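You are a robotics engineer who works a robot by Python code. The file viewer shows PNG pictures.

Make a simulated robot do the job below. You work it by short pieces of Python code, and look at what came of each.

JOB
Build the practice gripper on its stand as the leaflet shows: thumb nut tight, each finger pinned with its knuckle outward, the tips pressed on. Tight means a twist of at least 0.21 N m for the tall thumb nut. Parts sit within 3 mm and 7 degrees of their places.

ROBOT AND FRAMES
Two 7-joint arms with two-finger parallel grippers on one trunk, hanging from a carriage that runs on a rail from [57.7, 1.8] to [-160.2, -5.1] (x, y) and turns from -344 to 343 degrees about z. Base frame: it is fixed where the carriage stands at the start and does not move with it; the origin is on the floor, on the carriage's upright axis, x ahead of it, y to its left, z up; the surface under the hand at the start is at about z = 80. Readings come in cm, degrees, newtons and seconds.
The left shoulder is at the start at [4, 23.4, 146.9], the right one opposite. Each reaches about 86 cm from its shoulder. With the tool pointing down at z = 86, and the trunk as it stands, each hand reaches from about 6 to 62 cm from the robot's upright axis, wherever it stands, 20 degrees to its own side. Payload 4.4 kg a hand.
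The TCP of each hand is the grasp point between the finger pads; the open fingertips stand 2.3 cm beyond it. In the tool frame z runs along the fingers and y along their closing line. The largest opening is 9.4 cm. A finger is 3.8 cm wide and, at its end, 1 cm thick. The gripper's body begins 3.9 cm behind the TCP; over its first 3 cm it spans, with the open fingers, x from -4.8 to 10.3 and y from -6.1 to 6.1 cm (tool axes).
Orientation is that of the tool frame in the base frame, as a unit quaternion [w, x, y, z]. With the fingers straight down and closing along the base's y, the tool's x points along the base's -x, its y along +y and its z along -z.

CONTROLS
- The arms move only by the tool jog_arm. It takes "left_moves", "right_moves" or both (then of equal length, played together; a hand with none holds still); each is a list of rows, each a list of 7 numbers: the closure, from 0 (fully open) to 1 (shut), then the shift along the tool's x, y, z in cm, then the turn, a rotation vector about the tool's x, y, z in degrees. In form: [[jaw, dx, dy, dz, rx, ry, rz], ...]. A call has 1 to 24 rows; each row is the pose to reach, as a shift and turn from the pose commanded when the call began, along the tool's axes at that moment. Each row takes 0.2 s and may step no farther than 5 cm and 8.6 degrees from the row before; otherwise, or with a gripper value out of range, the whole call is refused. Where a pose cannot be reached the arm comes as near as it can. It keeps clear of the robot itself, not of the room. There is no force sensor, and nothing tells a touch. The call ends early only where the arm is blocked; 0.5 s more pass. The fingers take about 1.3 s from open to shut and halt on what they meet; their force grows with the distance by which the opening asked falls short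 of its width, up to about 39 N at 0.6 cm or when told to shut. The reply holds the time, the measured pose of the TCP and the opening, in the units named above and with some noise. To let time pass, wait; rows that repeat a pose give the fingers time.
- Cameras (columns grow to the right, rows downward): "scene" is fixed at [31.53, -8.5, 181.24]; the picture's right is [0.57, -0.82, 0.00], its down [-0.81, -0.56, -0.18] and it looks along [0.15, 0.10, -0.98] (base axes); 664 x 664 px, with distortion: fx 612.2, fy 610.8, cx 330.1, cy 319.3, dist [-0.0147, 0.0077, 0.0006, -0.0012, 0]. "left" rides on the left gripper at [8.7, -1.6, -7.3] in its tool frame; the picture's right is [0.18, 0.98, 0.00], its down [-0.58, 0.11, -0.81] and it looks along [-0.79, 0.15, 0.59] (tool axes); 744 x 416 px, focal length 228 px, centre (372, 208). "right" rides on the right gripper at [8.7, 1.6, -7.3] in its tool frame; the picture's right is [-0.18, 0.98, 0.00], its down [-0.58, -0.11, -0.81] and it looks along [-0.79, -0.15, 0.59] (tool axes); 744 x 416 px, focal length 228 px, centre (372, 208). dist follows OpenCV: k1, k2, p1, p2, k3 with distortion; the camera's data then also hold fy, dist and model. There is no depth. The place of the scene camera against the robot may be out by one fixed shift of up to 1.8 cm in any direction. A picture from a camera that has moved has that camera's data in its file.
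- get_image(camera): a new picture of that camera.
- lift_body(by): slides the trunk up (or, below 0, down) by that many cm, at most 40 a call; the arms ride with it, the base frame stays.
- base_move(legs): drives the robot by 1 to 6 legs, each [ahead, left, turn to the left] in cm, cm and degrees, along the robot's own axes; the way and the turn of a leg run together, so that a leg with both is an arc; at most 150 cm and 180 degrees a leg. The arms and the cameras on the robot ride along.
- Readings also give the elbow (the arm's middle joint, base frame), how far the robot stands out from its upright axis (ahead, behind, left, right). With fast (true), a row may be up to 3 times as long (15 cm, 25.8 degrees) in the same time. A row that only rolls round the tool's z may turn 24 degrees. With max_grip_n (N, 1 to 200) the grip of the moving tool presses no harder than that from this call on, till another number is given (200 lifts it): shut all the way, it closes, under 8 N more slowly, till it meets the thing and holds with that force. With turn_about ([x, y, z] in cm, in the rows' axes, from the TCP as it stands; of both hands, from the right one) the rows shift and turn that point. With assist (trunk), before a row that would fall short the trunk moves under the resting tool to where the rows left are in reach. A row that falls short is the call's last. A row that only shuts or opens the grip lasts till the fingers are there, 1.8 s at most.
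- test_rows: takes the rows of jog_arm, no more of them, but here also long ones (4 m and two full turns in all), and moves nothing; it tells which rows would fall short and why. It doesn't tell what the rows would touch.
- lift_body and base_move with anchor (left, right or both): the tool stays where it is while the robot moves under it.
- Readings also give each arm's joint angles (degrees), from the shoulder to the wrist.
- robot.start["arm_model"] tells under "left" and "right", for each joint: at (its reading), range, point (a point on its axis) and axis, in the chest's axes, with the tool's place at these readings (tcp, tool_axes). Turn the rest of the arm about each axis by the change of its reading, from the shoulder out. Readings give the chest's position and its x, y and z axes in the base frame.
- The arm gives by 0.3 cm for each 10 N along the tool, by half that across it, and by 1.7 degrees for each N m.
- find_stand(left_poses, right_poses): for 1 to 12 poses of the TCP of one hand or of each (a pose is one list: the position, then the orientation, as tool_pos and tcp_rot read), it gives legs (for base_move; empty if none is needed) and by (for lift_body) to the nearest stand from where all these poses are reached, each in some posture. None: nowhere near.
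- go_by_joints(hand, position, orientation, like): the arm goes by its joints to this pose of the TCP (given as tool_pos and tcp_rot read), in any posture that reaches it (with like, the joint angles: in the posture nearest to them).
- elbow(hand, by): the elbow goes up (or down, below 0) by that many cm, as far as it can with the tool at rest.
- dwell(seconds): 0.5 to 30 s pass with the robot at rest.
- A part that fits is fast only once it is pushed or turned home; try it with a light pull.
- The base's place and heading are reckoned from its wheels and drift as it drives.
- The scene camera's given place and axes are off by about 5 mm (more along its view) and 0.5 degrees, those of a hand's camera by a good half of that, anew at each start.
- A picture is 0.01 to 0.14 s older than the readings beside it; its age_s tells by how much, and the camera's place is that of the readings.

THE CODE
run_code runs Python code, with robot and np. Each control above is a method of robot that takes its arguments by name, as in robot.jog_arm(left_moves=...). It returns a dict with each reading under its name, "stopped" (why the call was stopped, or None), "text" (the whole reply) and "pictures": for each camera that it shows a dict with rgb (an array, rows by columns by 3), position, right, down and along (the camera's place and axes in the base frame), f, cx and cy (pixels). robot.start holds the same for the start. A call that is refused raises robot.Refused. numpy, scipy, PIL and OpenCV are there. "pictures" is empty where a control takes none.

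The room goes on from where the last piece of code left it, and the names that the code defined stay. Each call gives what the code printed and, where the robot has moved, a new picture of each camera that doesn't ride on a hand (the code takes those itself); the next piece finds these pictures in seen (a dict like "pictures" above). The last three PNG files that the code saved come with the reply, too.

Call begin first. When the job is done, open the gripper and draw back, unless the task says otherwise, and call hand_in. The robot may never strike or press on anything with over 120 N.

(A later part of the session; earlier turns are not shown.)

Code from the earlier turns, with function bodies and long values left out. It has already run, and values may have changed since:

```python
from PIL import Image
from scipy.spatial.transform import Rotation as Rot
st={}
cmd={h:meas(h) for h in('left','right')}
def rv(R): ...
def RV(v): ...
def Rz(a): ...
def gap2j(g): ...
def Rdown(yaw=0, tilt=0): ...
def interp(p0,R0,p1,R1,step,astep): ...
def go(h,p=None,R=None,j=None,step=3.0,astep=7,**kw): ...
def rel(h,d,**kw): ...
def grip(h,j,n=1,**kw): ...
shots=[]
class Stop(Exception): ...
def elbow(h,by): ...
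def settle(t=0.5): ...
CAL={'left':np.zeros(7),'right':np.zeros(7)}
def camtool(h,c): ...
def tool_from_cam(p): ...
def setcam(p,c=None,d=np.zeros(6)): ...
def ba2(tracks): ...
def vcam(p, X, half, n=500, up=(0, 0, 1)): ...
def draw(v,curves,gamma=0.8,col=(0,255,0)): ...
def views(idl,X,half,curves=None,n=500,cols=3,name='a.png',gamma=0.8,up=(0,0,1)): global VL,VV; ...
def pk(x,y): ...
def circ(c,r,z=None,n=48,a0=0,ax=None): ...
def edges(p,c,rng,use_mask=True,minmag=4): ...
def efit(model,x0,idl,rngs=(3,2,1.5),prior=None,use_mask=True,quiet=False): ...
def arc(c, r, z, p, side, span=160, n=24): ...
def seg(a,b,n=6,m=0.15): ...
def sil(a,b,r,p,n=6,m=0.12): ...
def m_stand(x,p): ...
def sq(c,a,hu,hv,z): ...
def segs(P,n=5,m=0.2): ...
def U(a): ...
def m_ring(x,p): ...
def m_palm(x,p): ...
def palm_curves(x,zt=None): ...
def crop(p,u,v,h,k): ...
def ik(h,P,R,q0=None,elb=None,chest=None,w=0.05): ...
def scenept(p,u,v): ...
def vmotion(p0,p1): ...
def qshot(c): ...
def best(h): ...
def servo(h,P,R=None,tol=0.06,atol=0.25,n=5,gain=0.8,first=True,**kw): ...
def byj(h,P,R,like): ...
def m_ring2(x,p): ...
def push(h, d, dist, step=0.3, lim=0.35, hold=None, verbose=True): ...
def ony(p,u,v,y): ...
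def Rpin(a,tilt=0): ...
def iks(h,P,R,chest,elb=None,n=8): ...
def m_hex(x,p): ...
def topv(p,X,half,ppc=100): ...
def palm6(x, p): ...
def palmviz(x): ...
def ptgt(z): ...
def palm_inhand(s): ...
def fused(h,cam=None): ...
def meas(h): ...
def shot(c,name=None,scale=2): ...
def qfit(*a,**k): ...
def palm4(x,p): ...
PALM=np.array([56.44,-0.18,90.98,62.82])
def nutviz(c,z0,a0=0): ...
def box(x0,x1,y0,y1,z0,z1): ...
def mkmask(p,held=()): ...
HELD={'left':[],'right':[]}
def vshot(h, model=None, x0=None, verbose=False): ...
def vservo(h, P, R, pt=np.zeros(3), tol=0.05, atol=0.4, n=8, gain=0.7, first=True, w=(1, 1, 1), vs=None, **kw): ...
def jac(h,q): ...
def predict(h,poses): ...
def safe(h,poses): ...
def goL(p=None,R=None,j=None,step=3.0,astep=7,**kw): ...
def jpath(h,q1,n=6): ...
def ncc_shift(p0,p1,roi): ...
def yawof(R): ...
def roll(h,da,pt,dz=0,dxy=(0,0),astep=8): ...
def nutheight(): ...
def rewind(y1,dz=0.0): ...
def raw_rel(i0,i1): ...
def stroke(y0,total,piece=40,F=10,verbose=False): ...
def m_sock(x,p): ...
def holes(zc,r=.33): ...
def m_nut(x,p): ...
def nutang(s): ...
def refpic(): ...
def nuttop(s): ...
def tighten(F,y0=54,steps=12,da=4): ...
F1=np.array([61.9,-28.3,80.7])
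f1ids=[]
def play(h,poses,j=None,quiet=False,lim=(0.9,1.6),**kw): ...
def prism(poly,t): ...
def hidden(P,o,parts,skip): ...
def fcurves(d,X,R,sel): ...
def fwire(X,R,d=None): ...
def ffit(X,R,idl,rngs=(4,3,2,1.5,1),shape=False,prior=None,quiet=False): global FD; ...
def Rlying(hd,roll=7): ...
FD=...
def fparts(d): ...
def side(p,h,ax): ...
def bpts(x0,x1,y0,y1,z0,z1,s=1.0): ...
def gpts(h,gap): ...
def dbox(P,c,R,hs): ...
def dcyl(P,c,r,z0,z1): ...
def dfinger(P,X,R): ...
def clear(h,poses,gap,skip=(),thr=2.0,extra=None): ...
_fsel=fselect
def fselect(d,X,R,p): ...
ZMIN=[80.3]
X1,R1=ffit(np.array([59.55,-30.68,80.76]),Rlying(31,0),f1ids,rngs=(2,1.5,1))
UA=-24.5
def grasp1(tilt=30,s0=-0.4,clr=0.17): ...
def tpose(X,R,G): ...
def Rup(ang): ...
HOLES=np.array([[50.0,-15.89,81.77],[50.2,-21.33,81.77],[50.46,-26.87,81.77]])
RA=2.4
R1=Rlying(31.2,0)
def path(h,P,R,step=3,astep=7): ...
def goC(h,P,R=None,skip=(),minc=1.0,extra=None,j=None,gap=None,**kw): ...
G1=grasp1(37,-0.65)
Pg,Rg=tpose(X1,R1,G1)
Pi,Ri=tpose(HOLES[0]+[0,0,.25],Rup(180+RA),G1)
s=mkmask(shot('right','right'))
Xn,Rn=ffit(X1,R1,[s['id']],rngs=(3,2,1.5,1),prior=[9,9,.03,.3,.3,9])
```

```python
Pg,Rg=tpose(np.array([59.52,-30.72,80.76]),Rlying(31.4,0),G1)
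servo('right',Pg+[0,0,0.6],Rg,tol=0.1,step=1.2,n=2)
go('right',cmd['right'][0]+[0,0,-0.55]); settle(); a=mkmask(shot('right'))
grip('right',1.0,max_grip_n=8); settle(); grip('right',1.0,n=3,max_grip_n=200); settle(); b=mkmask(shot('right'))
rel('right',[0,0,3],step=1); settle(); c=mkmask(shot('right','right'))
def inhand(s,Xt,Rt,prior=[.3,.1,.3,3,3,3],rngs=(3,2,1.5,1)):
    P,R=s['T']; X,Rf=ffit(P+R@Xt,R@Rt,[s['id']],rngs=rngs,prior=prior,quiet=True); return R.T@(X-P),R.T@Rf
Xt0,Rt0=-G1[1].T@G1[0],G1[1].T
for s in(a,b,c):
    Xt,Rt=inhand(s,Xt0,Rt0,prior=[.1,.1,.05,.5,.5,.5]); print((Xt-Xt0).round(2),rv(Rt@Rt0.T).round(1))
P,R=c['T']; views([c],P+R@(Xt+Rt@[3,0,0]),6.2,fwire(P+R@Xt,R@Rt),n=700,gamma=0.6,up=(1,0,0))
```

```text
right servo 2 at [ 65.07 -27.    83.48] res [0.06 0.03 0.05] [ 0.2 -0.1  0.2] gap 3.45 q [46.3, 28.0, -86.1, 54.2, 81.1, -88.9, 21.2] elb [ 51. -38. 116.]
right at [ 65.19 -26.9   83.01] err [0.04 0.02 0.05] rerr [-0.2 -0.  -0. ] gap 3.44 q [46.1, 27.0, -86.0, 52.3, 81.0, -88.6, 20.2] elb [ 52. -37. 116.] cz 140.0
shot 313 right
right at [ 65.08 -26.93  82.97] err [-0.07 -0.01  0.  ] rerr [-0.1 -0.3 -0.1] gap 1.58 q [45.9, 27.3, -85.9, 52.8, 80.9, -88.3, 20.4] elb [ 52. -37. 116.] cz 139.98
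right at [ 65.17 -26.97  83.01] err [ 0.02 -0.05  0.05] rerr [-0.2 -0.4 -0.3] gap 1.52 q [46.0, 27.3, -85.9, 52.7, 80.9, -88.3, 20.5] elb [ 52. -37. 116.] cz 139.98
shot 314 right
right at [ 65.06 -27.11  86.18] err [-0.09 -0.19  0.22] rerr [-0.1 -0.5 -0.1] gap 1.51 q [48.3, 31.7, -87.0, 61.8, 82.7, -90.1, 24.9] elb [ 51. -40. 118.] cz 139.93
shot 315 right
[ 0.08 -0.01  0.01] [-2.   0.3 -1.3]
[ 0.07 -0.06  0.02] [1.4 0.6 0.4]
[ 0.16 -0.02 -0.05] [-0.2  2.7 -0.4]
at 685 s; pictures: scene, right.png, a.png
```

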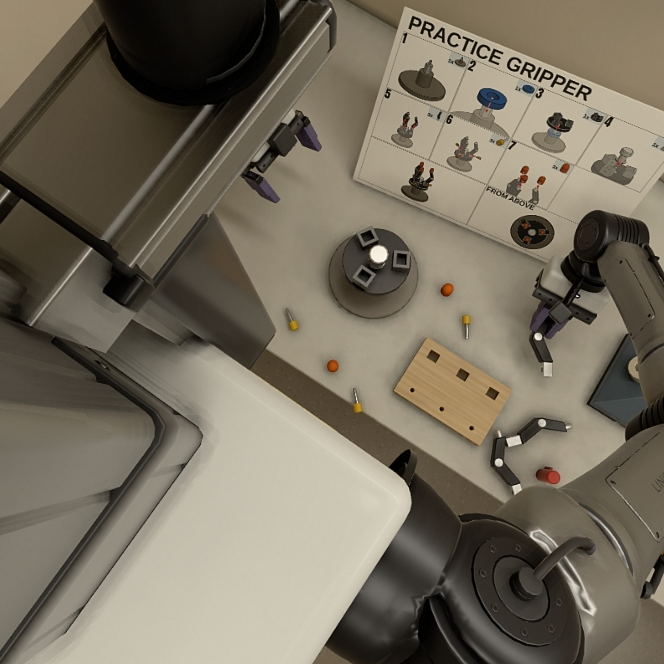

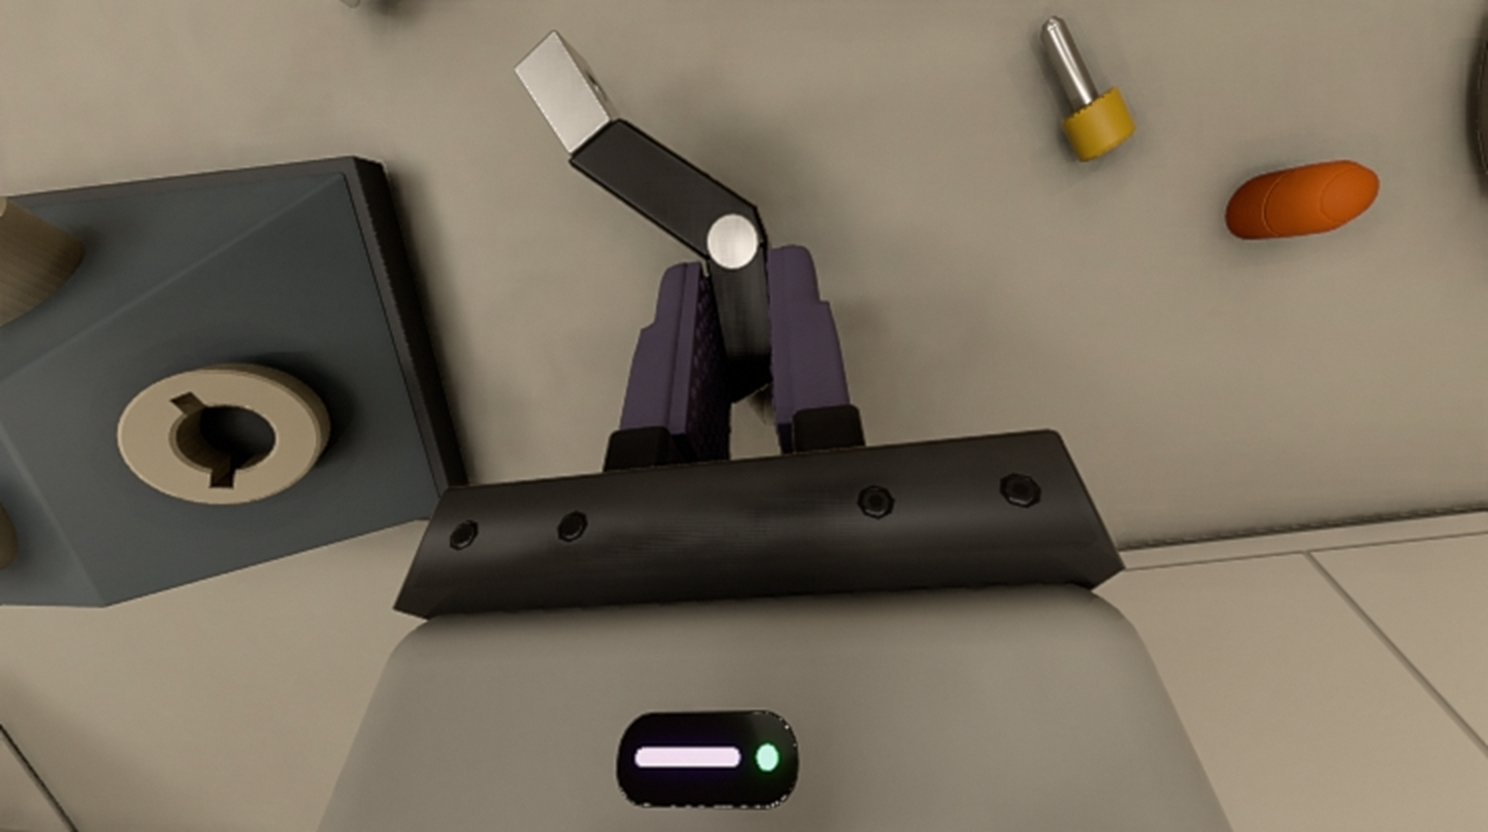

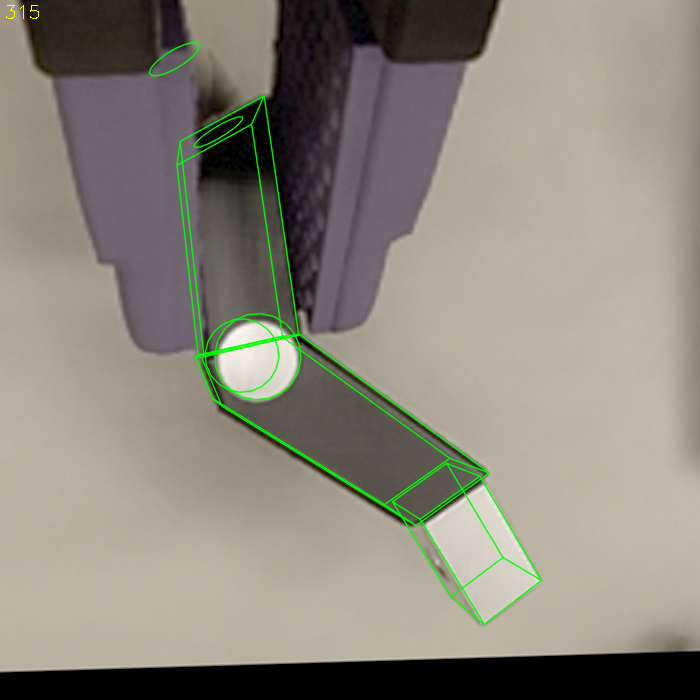

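```python
print('shift b->c tang',ncc_shift(b,c,(250,22,300,70)),'knuckle',ncc_shift(b,c,(352,106,380,135)))
P,R=b['T']; Xb,Rb=ffit(np.array([59.52,-30.72,80.76]),Rlying(31.4,0),[b['id']],rngs=(3,2,1.5,1),prior=[9,9,.003,.03,.03,9]); print(Xb.round(2),Rot.from_matrix(Rb).as_euler('ZYX',degrees=True).round(1))
Xt,Rt=R.T@(Xb-P),R.T@Rb
def m_rackd(x,p):
    c=np.r_[x[:2],0]; out=[]
    for k in(-1,0,1):
        out+=segs(sq(c+U(x[3]+90)*x[4]*k,x[3],x[5],x[6],x[2]),5,.15)
        out.append(circ(c+U(x[3]+90)*x[4]*k-U(x[3])*x[7],x[8],x[2],n=14)[:-1])
    return out
RD=efit(m_rackd,[50.22,-21.36,81.77,2.4,5.5,.75,.82,6.55,.36],[7,10,11,12,14,15,16,18,19,21,22],rngs=(2,1.5,1))
def rack4(x,p): return m_rackd(np.r_[x[:4],RD[4:]],p)
RACK=RD[:4].copy()
views([12,18,21],[47,-19,81.8],6,rack4(RACK,None),n=520,gamma=0.8)
ZMIN[0]=0
FPTS=np.vstack([V for V,F,E in fparts(FD)]+[[[8.72,0,0]]])
def heldpts(Xt,Rt): return Xt+FPTS@Rt.T
def ftool(X,Rf,Xt,Rt): R=Rf@Rt.T; return X-R@Xt,R
def hole(k): return np.r_[RACK[:2],RACK[2]]+U(RACK[3]+90)*RD[4]*(1-k)
Pa,Ra=ftool(hole(0)+[0,0,6],Rup(180+RACK[3]),Xt,Rt)
goC('right',[62,-25,95],extra=heldpts(Xt,Rt),skip=('table',))
print([ (q.round(0),el.round(0)) for q,el,e in predict('right',path('right',Pa,Ra,3,15))])
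print(clear('right',path('right',Pa,Ra,1.5,5),1.5,extra=heldpts(Xt,Rt),thr=4))
```

```text
shift b->c tang [-0.14  0.09  0.97] knuckle [-0.06  0.05  0.99]
fit [-0.001 -0.001  0.001 -0.    -0.001 -0.036] n 57 med 0.2
[ 59.47 -30.74  80.76] [31.7 -0.  -0. ]
fit [ 50.377 -21.404  81.774   1.934   5.496   0.536   0.828   6.295   0.322] n 770 med 0.14
right at [ 61.83 -25.14  94.62] err [-0.17 -0.14 -0.38] rerr [-0.2 -0.4 -0.2] gap 1.51 q [51.8, 41.2, -85.8, 86.5, 85.9, -95.8, 40.0] elb [ 50. -45. 121.] cz 139.84
[(array([ 50.,  45., -84.,  94.,  84., -88.,  31.]), array([ 48., -47., 122.])), (array([ 46.,  49., -82., 101.,  83., -79.,  21.]), array([ 46., -49., 122.])), (array([ 43.,  53., -80., 105.,  84., -70.,   9.]), array([ 44., -51., 122.])), (array([ 38.,  56., -79., 108.,  86., -61.,  -5.]), array([ 42., -52., 122.])), (array([ 34.,  58., -77., 109.,  92., -53., -23.]), array([ 40., -53., 121.])), (array([ 29.,  59., -75., 109., 102., -48., -44.]), array([ 38., -53., 121.])), (array([ 24.,  58., -72., 107., 112., -48., -66.]), array([ 36., -53., 120.]))]
{('held', 'rack'): 3.28}
at 687 s; pictures: scene, a.png
```

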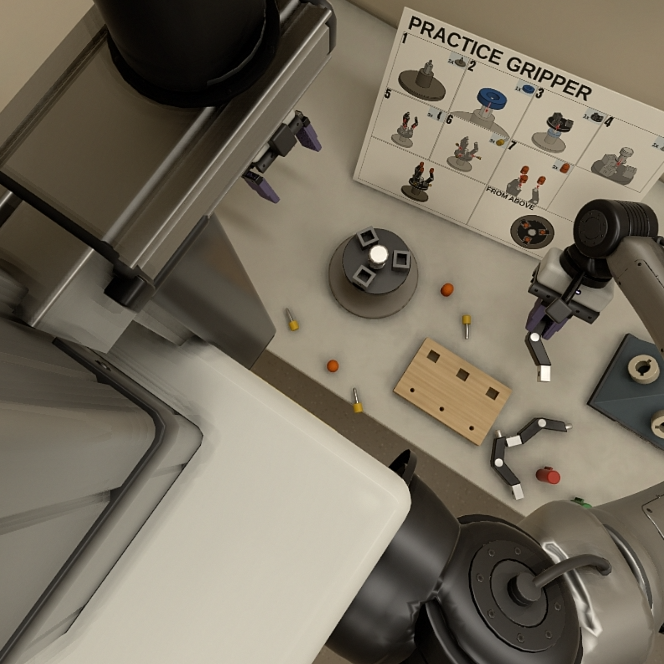

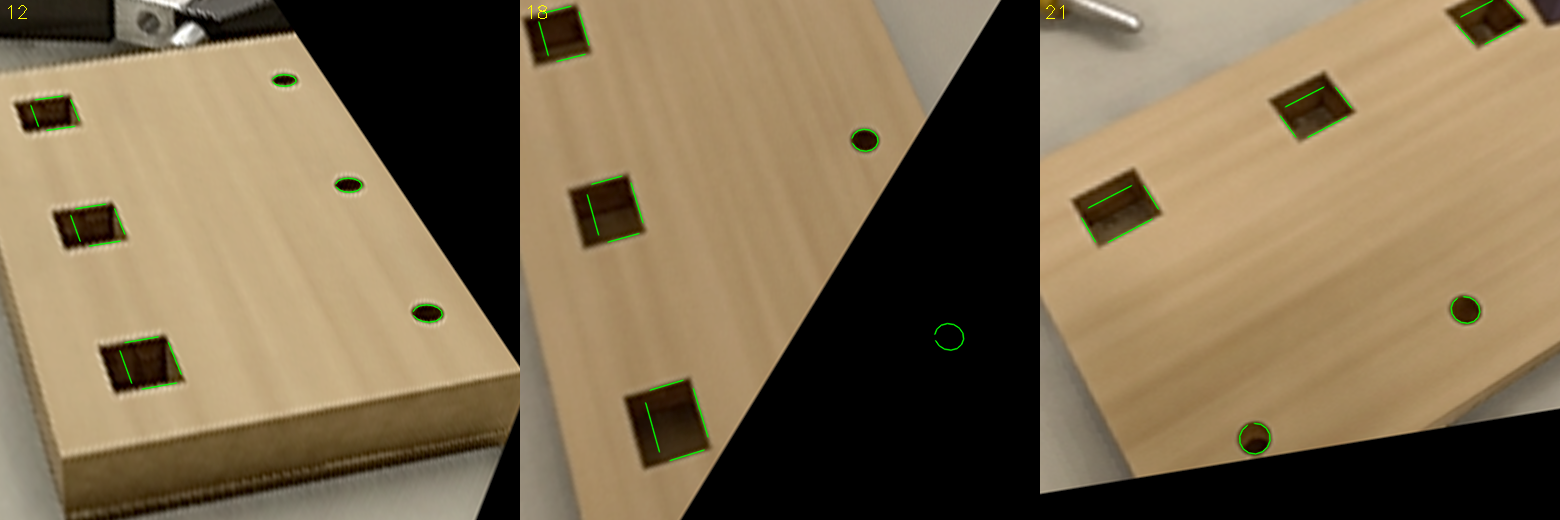

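```python
RD=efit(m_rackd,[50.6,-21.39,81.77,1.95,5.5,.75,.82,6.52,.33],[7,10,11,12,14,15,16,18,19,21,22],rngs=(1.5,1,1)); RACK=RD[:4].copy()
Pa,Ra=ftool(hole(0)+[0,0,6],Rup(180+RACK[3]),Xt,Rt)
goC('right',Pa,Ra,extra=heldpts(Xt,Rt))
def heldboxes(Xt,Rt): return [Xt+(V.mean(0)+(V-V.mean(0))*1.15)@Rt.T for V,F,E in fparts(FD)]
HELD['right']=heldboxes(Xt,Rt)
def rshot(h,verbose=False): return vshot(h,rack4,RACK,verbose)
Pa,Ra=ftool(hole(0)+[0,0,2.25+1.0],Rup(180+RACK[3]),Xt,Rt)
goC('right',Pa,Ra,extra=heldpts(Xt,Rt),minc=0.5,step=1.5); settle(); s=rshot('right',True); Image.fromarray(s['rgb']).resize((1488,832),Image.LANCZOS).save('right.png')
print('shift tang',ncc_shift(b,s,(262,28,292,70)),'knuckle',ncc_shift(b,s,(352,106,380,135)))
P,R=s['T']; views([s,21,18],hole(0)+[0,0,.7],3,rack4(RACK,None)+fwire(P+R@Xt,R@Rt)+[sq(hole(0),RACK[3],RD[5],RD[6],80.5)],n=540,gamma=0.7)
```

```text
fit [ 50.577 -21.399  81.773   1.897   5.497   0.736   0.826   6.493   0.325] n 822 med 0.12
right at [ 50.16 -18.16  94.64] err [-0.07  0.01  0.02] rerr [-0.1 -0.2 -0.3] gap 1.51 q [22.7, 57.6, -70.2, 107.0, 111.3, -48.1, -65.7] elb [ 36. -53. 120.] cz 139.91
clearance {('held', 'rack'): 0.97}
right at [ 50.15 -18.28  91.83] err [-0.08 -0.11 -0.04] rerr [-0.1 -0.2 -0.2] gap 1.51 q [21.1, 54.9, -69.9, 101.8, 112.0, -48.8, -69.8] elb [ 36. -52. 118.] cz 139.91
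vshot 316 corr [ 0.04 -0.   -0.3   0.02]
shift tang [ 3.87 -5.99  0.15] knuckle [-0.12 -0.6   0.91]
at 692 s; pictures: scene, right.png, a.png
```

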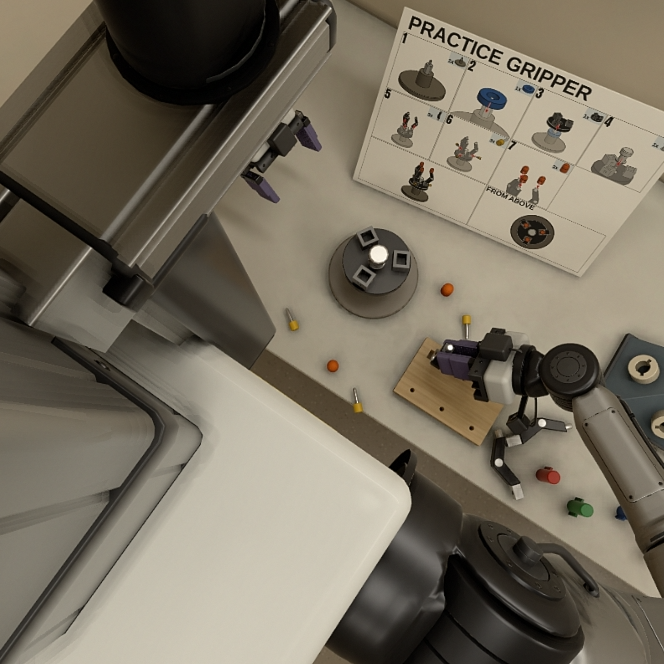

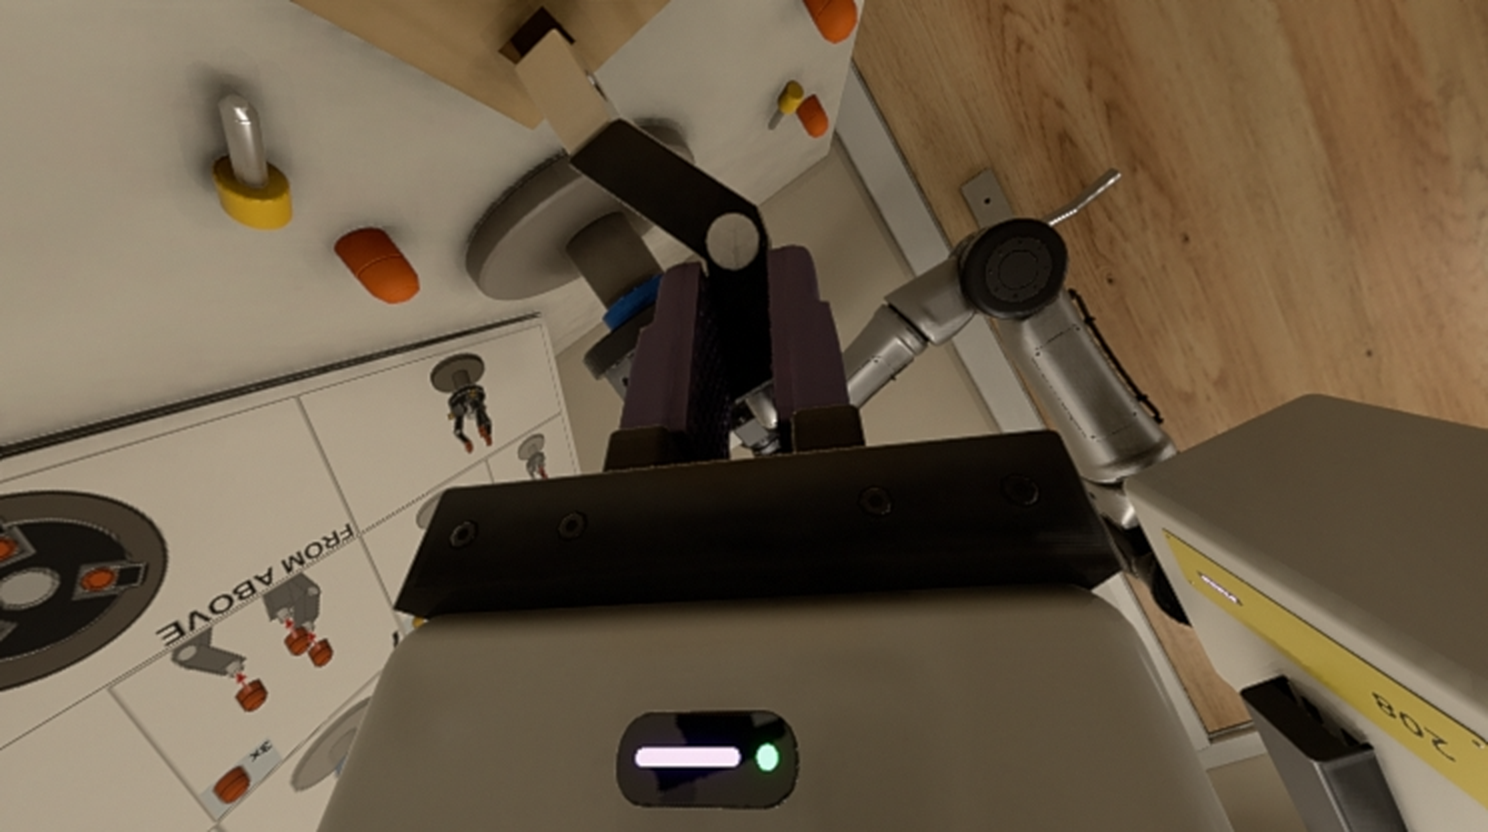

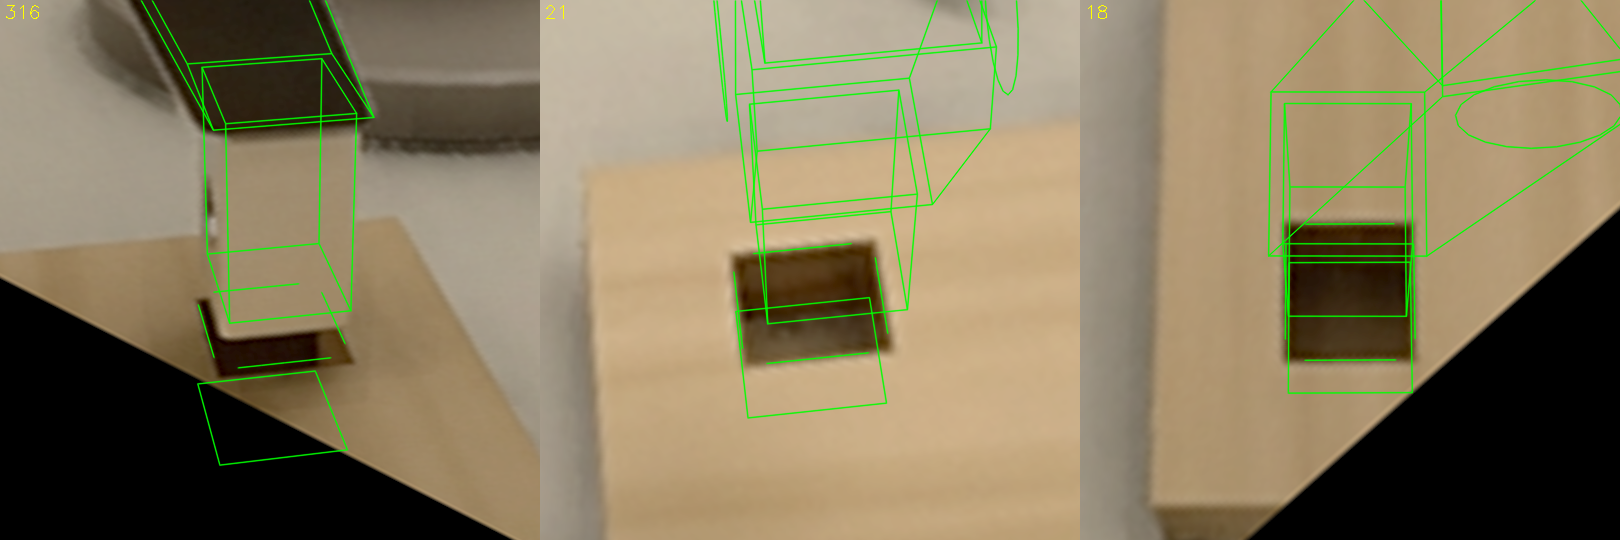

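```python
def toolview(s,Xc,half,curves,n=800,gamma=0.7):
    k=camtool(s['cam'],CAL[s['cam']]); k['rgb']=s['rgb']; k['id']=s['id']; return k
ks=[toolview(x,0,0,0) for x in (b,c,s)]
views(ks,Xt+Rt@[0.5,0,0],4,fwire(Xt,Rt),n=560,gamma=0.7,up=tuple(Rt[:,0]))
```

```text
at 692 s; pictures: a.png
```

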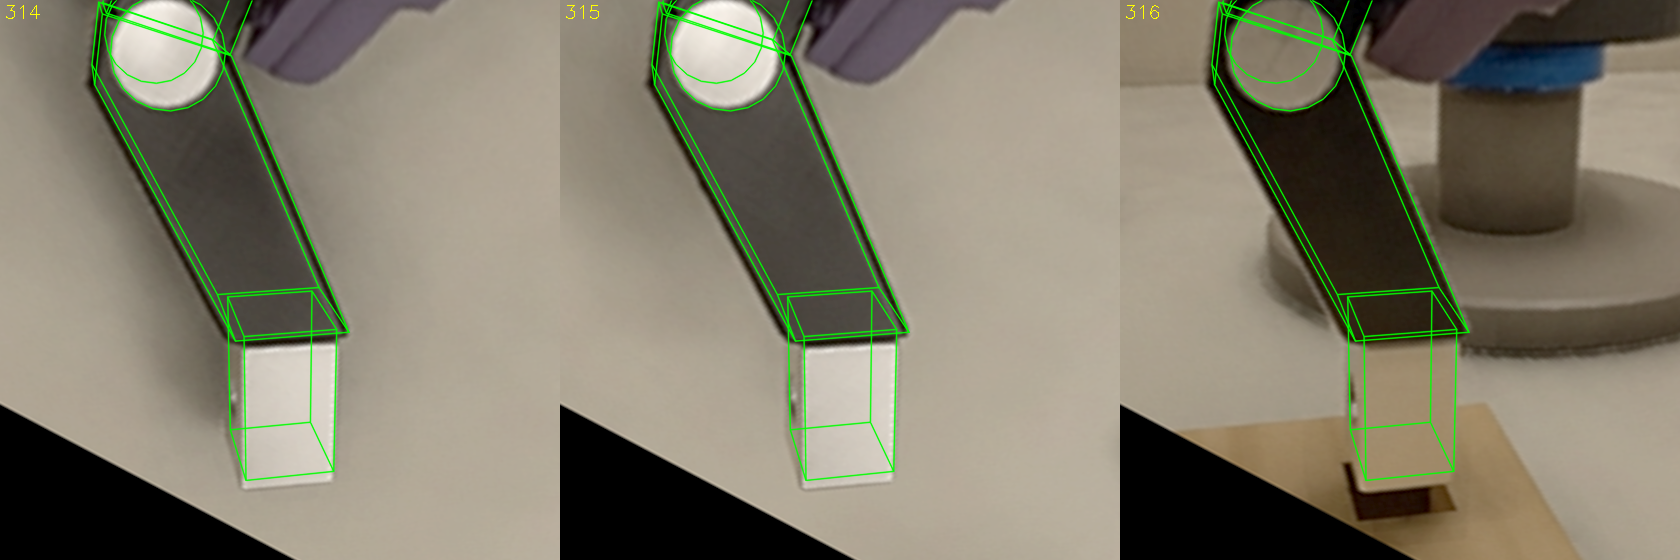

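```python
ZMIN[0]=80.3; FD0=FD.copy()
X,R_=np.array([59.56,-30.69,80.76]),Rlying(31.2,0)
pr=np.array([.3,.1,.02, .2,.02,.3,.3,.3,.3,.3, .3,.3,.3,.3,.02, .3,.3,.1,.1, 1,1,1])
for rng in(1.5,1.5,1,1):
    sel={i:fselect(FD,X,R_,shots[i]) for i in f1ids}; ix={i:k for k,i in enumerate(f1ids)}
    def mm(x,p): return fcurves(x[6:28],X+x[:3]+x[28+3*ix[p['id']]:31+3*ix[p['id']]],RV(x[3:6])@R_,sel[p['id']])
    x=efit(mm,np.r_[np.zeros(6),FD,np.zeros(24)],f1ids,rngs=(rng,),prior=np.r_[[9,9,.1,.3,.3,9],pr,[.06]*24],quiet=True); FD=x[6:28]; X=X+x[:3]; R_=RV(x[3:6])@R_
print(X.round(2),Rot.from_matrix(R_).as_euler('ZYX',degrees=True).round(1)); print(FD.round(2)); print(FD0)
P,R=b['T']; Xb,Rb=ffit(np.array([59.47,-30.74,X[2]]),Rlying(31.7,0),[b['id']],rngs=(2,1.5,1),prior=[9,9,.003,.03,.03,9]); print(Xb.round(2),Rot.from_matrix(Rb).as_euler('ZYX',degrees=True).round(1))
Xt,Rt=R.T@(Xb-P),R.T@Rb; ZMIN[0]=0
views(ks,Xt+Rt@[0.5,0,0],4,fwire(Xt,Rt),n=560,gamma=0.7,up=tuple(Rt[:,0]))
views(f1ids[1:7],F1,6.2,fwire(X,R_),n=520,cols=3,gamma=0.6,name='b.png')
```

```text
[ 59.48 -30.73  80.71] [30.5 -0.7  1.6]
[-2.23  0.66  0.8   0.84  0.87  3.58  2.55  4.4   0.81  3.78  7.48  0.88 -0.75  2.34  0.73  3.93  1.65  0.65  1.05 -0.    0.48  8.72]
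[-2.25  0.65  0.77  0.79  0.9   3.48  2.44  4.3   0.78  3.78  7.35  0.78 -0.78  2.25  0.8   3.85  1.56  0.68  1.1   0.    0.48  8.72]
fit [-0.025 -0.011  0.001 -0.001  0.001 -0.069] n 61 med 0.47
[ 59.36 -30.82  80.72] [31. -0.  0.]
at 692 s; pictures: a.png, b.png
```

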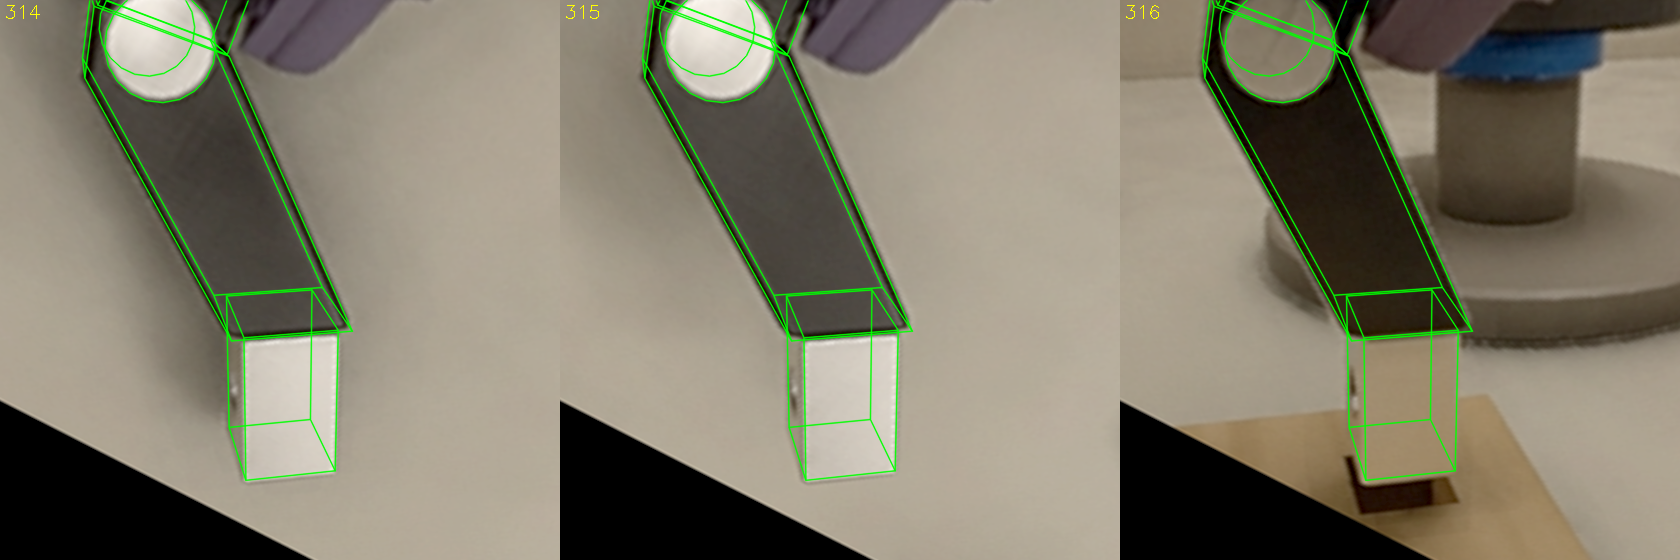

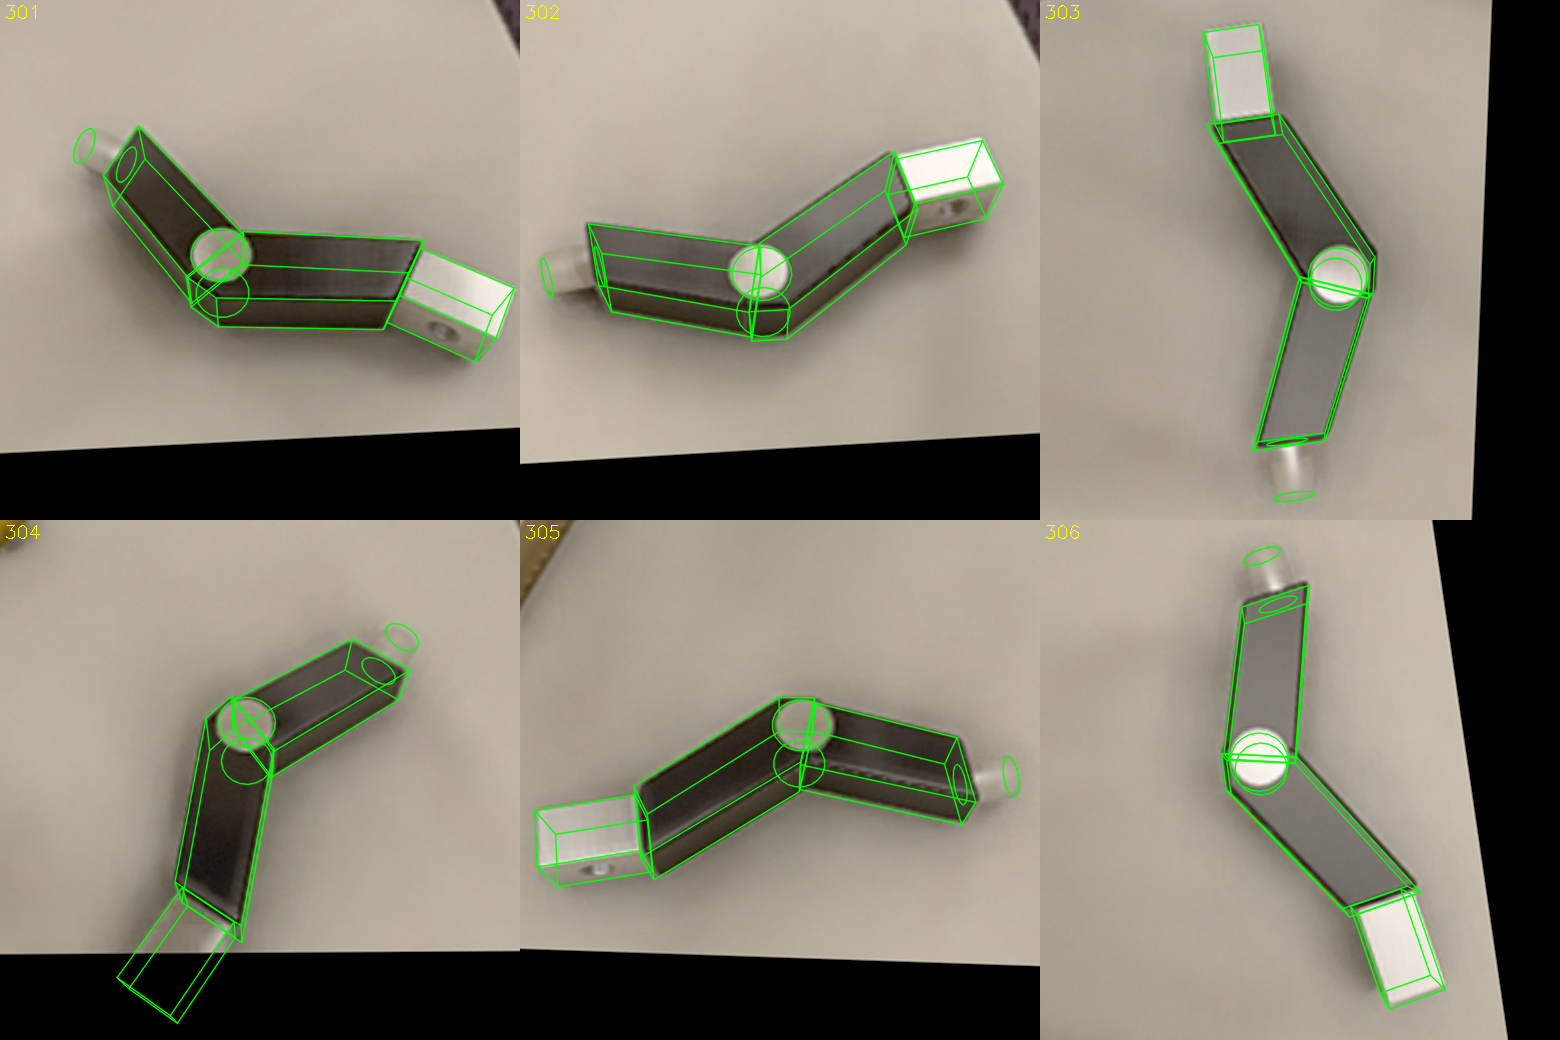

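```python
def m_out(x,p):
    Q=sq(np.r_[RACK[:2],0]-U(RACK[3])*x[0]+U(RACK[3]+90)*x[3],RACK[3],x[1],x[2],RACK[2]); out=[]
    for i,n in enumerate([U(RACK[3]+90),-U(RACK[3]),U(RACK[3]-90),U(RACK[3])]):
        if n@(p['position']-Q[i])<-1: out.append(seg(Q[i],Q[i+1],14,.06))
    return out
RO=efit(m_out,[3.25,5.3,8.0,0],[7,10,11,12,14,15,16,18,19,21,22],rngs=(4,3,2,1.5,1))
def rack4(x,p):
    out=m_rackd(np.r_[x[:4],RD[4:]],p); Q=sq(np.r_[x[:2],0]-U(x[3])*RO[0]+U(x[3]+90)*RO[3],x[3],RO[1],RO[2],x[2])
    for i,n in enumerate([U(RACK[3]+90),-U(RACK[3]),U(RACK[3]-90),U(RACK[3])]):
        if p is None or n@(p['position']-(np.r_[RACK[:2],0]+n*6))<-1: out.append(seg(Q[i],Q[i+1],30,.03))
    return out
def vshot(h,model=None,x0=None,verbose=False,prior=[.3,.3,.1,.3]):
    p=mkmask(qshot(h),HELD[h]); model=model or palm4; ref=PALM if x0 is None else x0
    x=qfit(model,ref,[p['id']],rngs=(3,2,1.5,1),prior=prior); d=ref[:3]-x[:3]; da=ref[3]-x[3]
    p['T0']=p['T']; P,R=p['T']; p['T']=(ref[:3]+Rz(da)@(P-x[:3]),Rz(da)@R); setcam(p); p['dv']=np.r_[d,da]
    if verbose: print('vshot',p['id'],'corr',p['dv'].round(2))
    return p
def rshot(h,verbose=False): return vshot(h,rack4,RACK,verbose,prior=[.2,.06,.06,.2])
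HELD['right']=heldboxes(Xt,Rt)
tang_t=Xt+Rt@[FD[0],0,0]; Rin=Rup(180+RACK[3])@Rt.T
s=vservo('right',hole(0)+[0,0,0.7],Rin,tang_t,vs=rshot,first=False,n=5,tol=0.06)
P,R=s['T']; views([s],hole(0)+[0,0,.7],3.5,rack4(RACK,None)+fwire(P+R@Xt,R@Rt),n=900,gamma=0.7)
```

```text
fit [ 3.208  5.392  7.979 -0.012] n 268 med 0.16
right vservo 5 shot 322 res [-0.03 -0.1   0.09] [-0.  -0.1  0.2] corr [ 0.06  0.   -0.17  0.04] q [20.8, 54.8, -69.8, 101.9, 111.8, -48.4, -70.0] elb [ 36. -51. 118.]
at 697 s; pictures: scene, a.png
```

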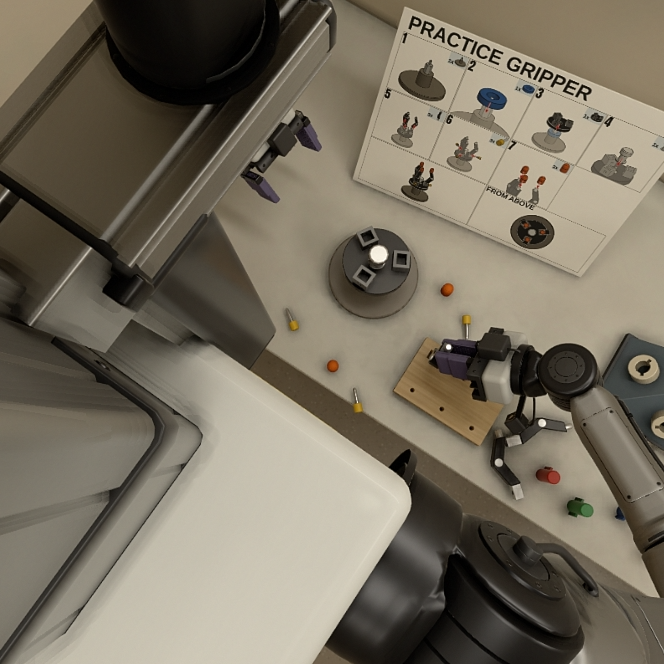

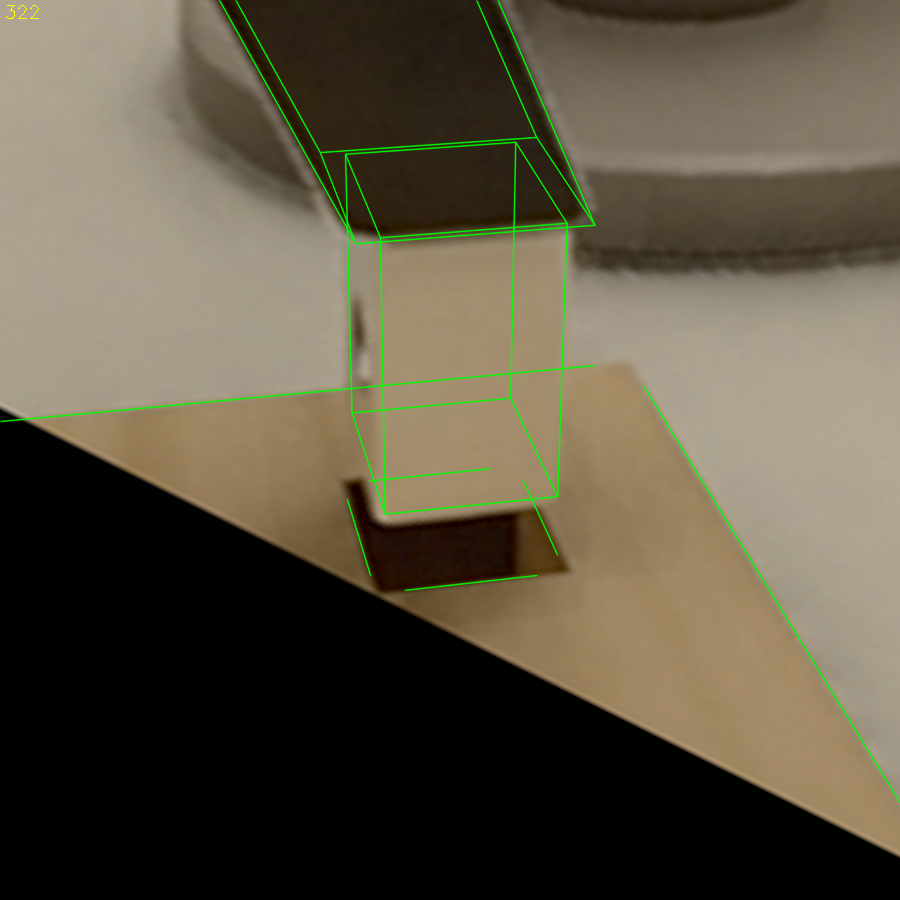

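```python
def insert(h,pt,target,d,depth,vs,step=0.2,lim=0.3,gain=0.6,roi=None,maxn=30):
    # move tool point pt along d through target until it is depth past it; stop on lag
    d=np.array(d,float); s=vs(h); s0=s; P,R=s['T']; p=P+R@pt; off=(s['T0'][0]-cmd[h][0])@d; pics=[s]
    for k in range(maxn):
        rem=depth-(p-target)@d
        if rem<0.06: return True,pics
        e=target-p; e-=d*(e@d); go(h,cmd[h][0]+d*min(step,rem)+gain*np.clip(e,-.15,.15)*(np.linalg.norm(e)>0.04),quiet=True); settle()
        s=vs(h); pics.append(s); P,R=s['T']; p=P+R@pt; lag=off-(s['T0'][0]-cmd[h][0])@d; e=p-target
        print(s['id'],'depth',round(e@d,2),'side',(e-d*(e@d)).round(2),'lag',round(lag,2),'corr',s['dv'].round(2),ncc_shift(s0,s,roi) if roi else '')
        if lag>lim: print('contact'); return False,pics
    return False,pics
ok,pics=insert('right',tang_t,hole(0),[0,0,-1],0.5,rshot,roi=(290,66,312,84))
s=pics[-1]; P,R=s['T']; views(pics[-3:],hole(0)+[0,0,.7],2.5,n=540,gamma=0.7)
```

```text
324 depth -0.74 side [-0.15  0.02  0.  ] lag 0.13 corr [-0.12  0.    0.02  0.02] [-0.03 -0.03  1.  ]
325 depth -0.44 side [-0.04 -0.09  0.  ] lag 0.09 corr [-0.12 -0.01 -0.03  0.07] [0.01 0.01 1.  ]
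326 depth -0.28 side [-0.01  0.04  0.  ] lag 0.13 corr [-0.11 -0.02 -0.04  0.09] [0. 0. 1.]
327 depth -0.13 side [-0.01  0.06  0.  ] lag 0.15 corr [-0.1  -0.   -0.    0.04] [0.02 0.01 1.  ]
328 depth -0.09 side [0.01 0.03 0.  ] lag 0.31 corr [-0.1  -0.   -0.    0.08] [0.07 0.06 1.  ]
contact
at 702 s; pictures: scene, a.png
```

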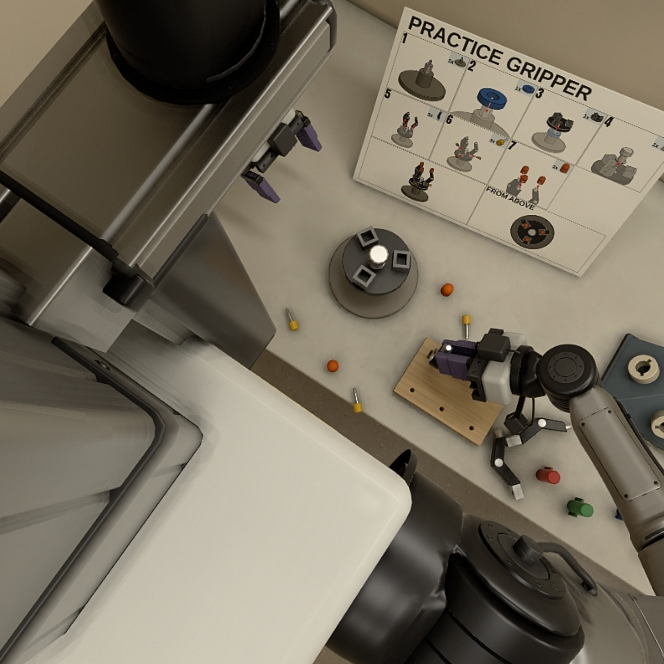

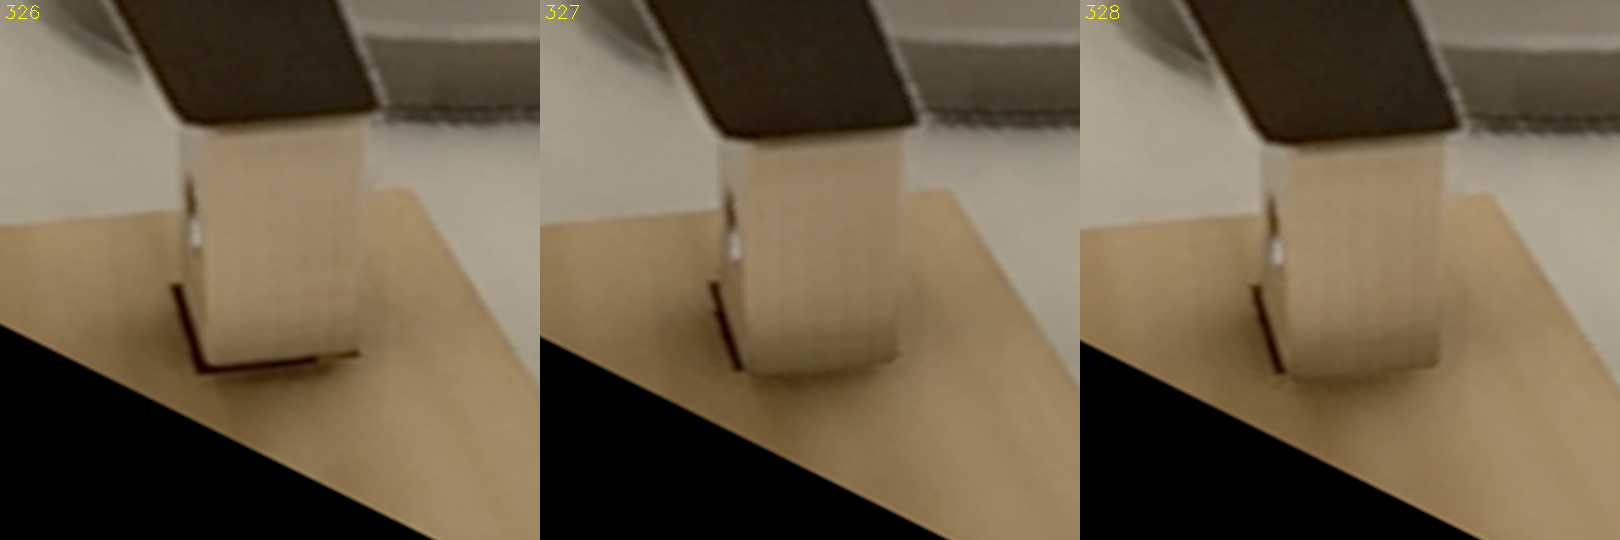

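```python
rel('right',[0,0,0.55],quiet=True)
camo=camtool('right',CAL['right'])['position']; los=(camo-tang_t)/np.linalg.norm(camo-tang_t)
tang_t=tang_t+0.19*los; Xt=Xt+0.19*los
s=vservo('right',hole(0)+[0,0,0.3],Rin,tang_t,vs=rshot,first=False,n=4,tol=0.06,w=(1,1,.5))
ok,pics=insert('right',tang_t,hole(0),[0,0,-1],0.6,rshot,roi=(290,66,312,84),step=0.17)
views(pics[-3:],hole(0)+[0,0,.7],2.5,n=540,gamma=0.7)
```

```text
right vservo 1 shot 330 res [-0.02  0.04 -0.03] [-0.1 -0.1  0.1] corr [-0.06 -0.02 -0.04  0.07] q [20.5, 54.1, -69.5, 100.8, 111.9, -48.7, -70.7] elb [ 36. -51. 117.]
332 depth -0.05 side [ 0.11 -0.03  0.  ] lag 0.01 corr [ 0.07 -0.01 -0.16  0.05] [-0.05 -0.05  1.  ]
333 depth -0.02 side [ 0.06 -0.02  0.  ] lag 0.14 corr [ 0.06 -0.01 -0.15  0.05] [-0.04 -0.03  1.  ]
334 depth -0.34 side [-0.14  0.07  0.  ] lag 0.47 corr [-0.15 -0.   -0.01  0.11] [0.07 0.06 1.  ]
contact
at 707 s; pictures: scene, a.png
```

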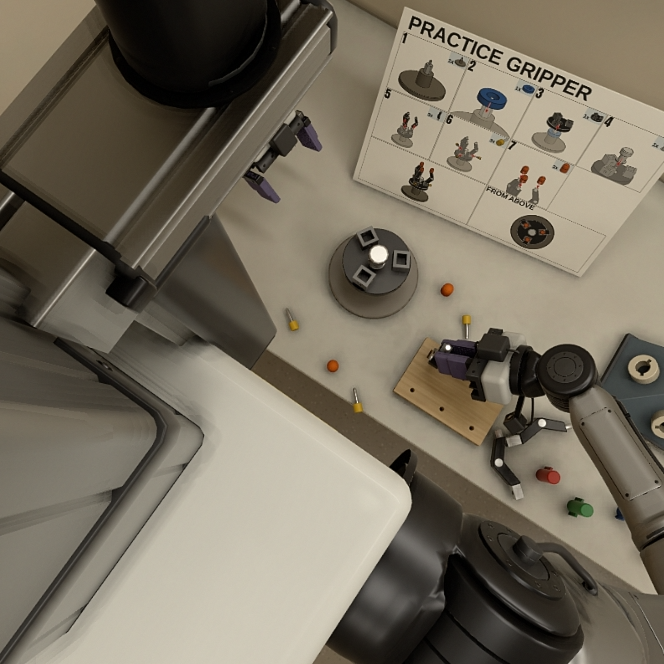

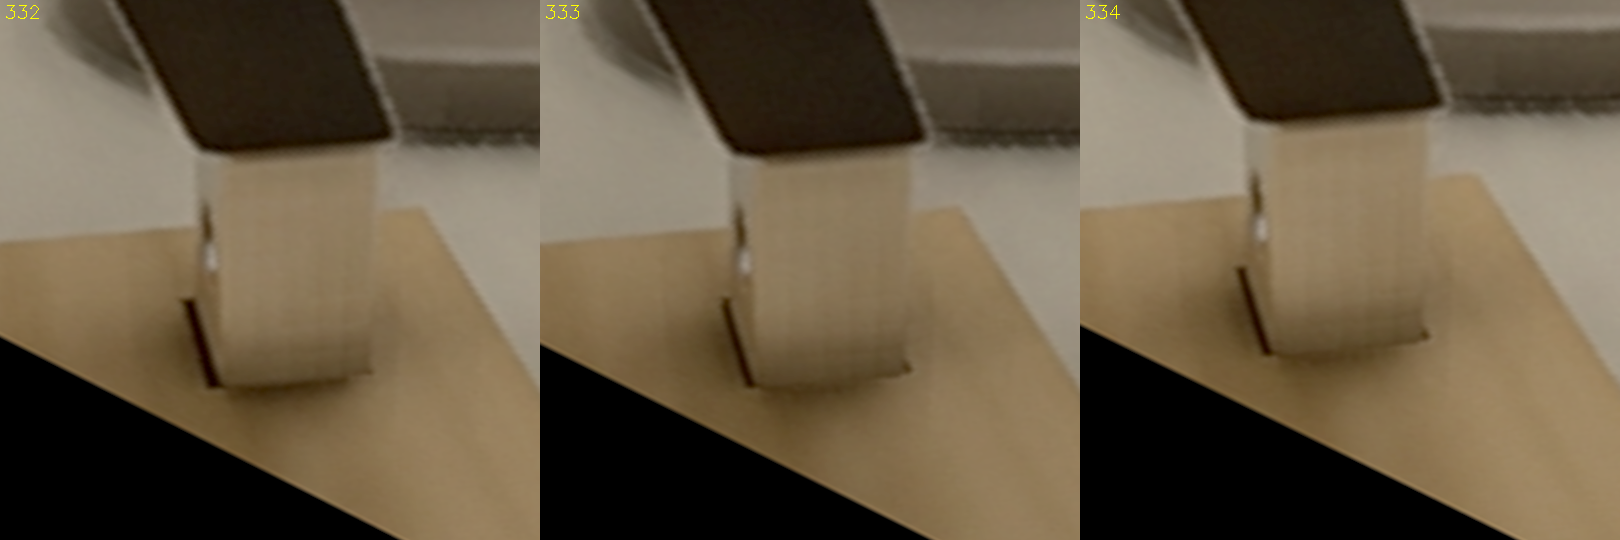

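```python
def raw(h):
    s=mkmask(qshot(h),HELD[h]); s['T0']=s['T']; s['dv']=np.zeros(4); return s
for s in pics[-3:]: print((s['T0'][0]+s['T0'][1]@tang_t).round(2))
pc=pics[-1]['T0'][0]+pics[-1]['T0'][1]@tang_t
rel('right',[0,0,0.65],quiet=True)
tg=pc+[0,0.1,0]
s=vservo('right',tg+[0,0,0.25],Rin,tang_t,vs=raw,first=False,n=6,tol=0.045,w=(1,1,.4))
ok,pics=insert('right',tang_t,tg,[0,0,-1],0.6,raw,roi=(290,66,312,84),step=0.17,gain=0.4)
views(pics[-3:],hole(0)+[0,0,.7],2.5,n=540,gamma=0.7)
```

```text
[ 50.44 -15.92  81.98]
[ 50.4  -15.91  81.95]
[ 50.42 -15.83  82.12]
right vservo 2 shot 337 res [-0.03  0.03  0.02] [-0.  -0.1  0.2] corr [0. 0. 0. 0.] q [21.5, 54.5, -70.8, 101.5, 112.2, -47.9, -70.3] elb [ 36. -52. 118.]
339 depth -0.05 side [0.06 0.01 0.  ] lag -0.01 corr [0. 0. 0. 0.] [-0.02 -0.02  1.  ]
340 depth 0.16 side [-0.04 -0.08  0.  ] lag -0.04 corr [0. 0. 0. 0.] [-0.01 -0.02  1.  ]
341 depth 0.29 side [0.02 0.   0.  ] lag -0.01 corr [0. 0. 0. 0.] [0.03 0.02 1.  ]
342 depth 0.52 side [ 0.01 -0.02  0.  ] lag -0.07 corr [0. 0. 0. 0.] [-0.01 -0.01  1.  ]
343 depth 0.52 side [ 0.02 -0.02  0.  ] lag 0.01 corr [0. 0. 0. 0.] [-0.03 -0.03  1.  ]
344 depth 0.74 side [ 0.01 -0.    0.  ] lag -0.13 corr [0. 0. 0. 0.] [0.03 0.01 1.  ]
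at 716 s; pictures: scene, a.png
```

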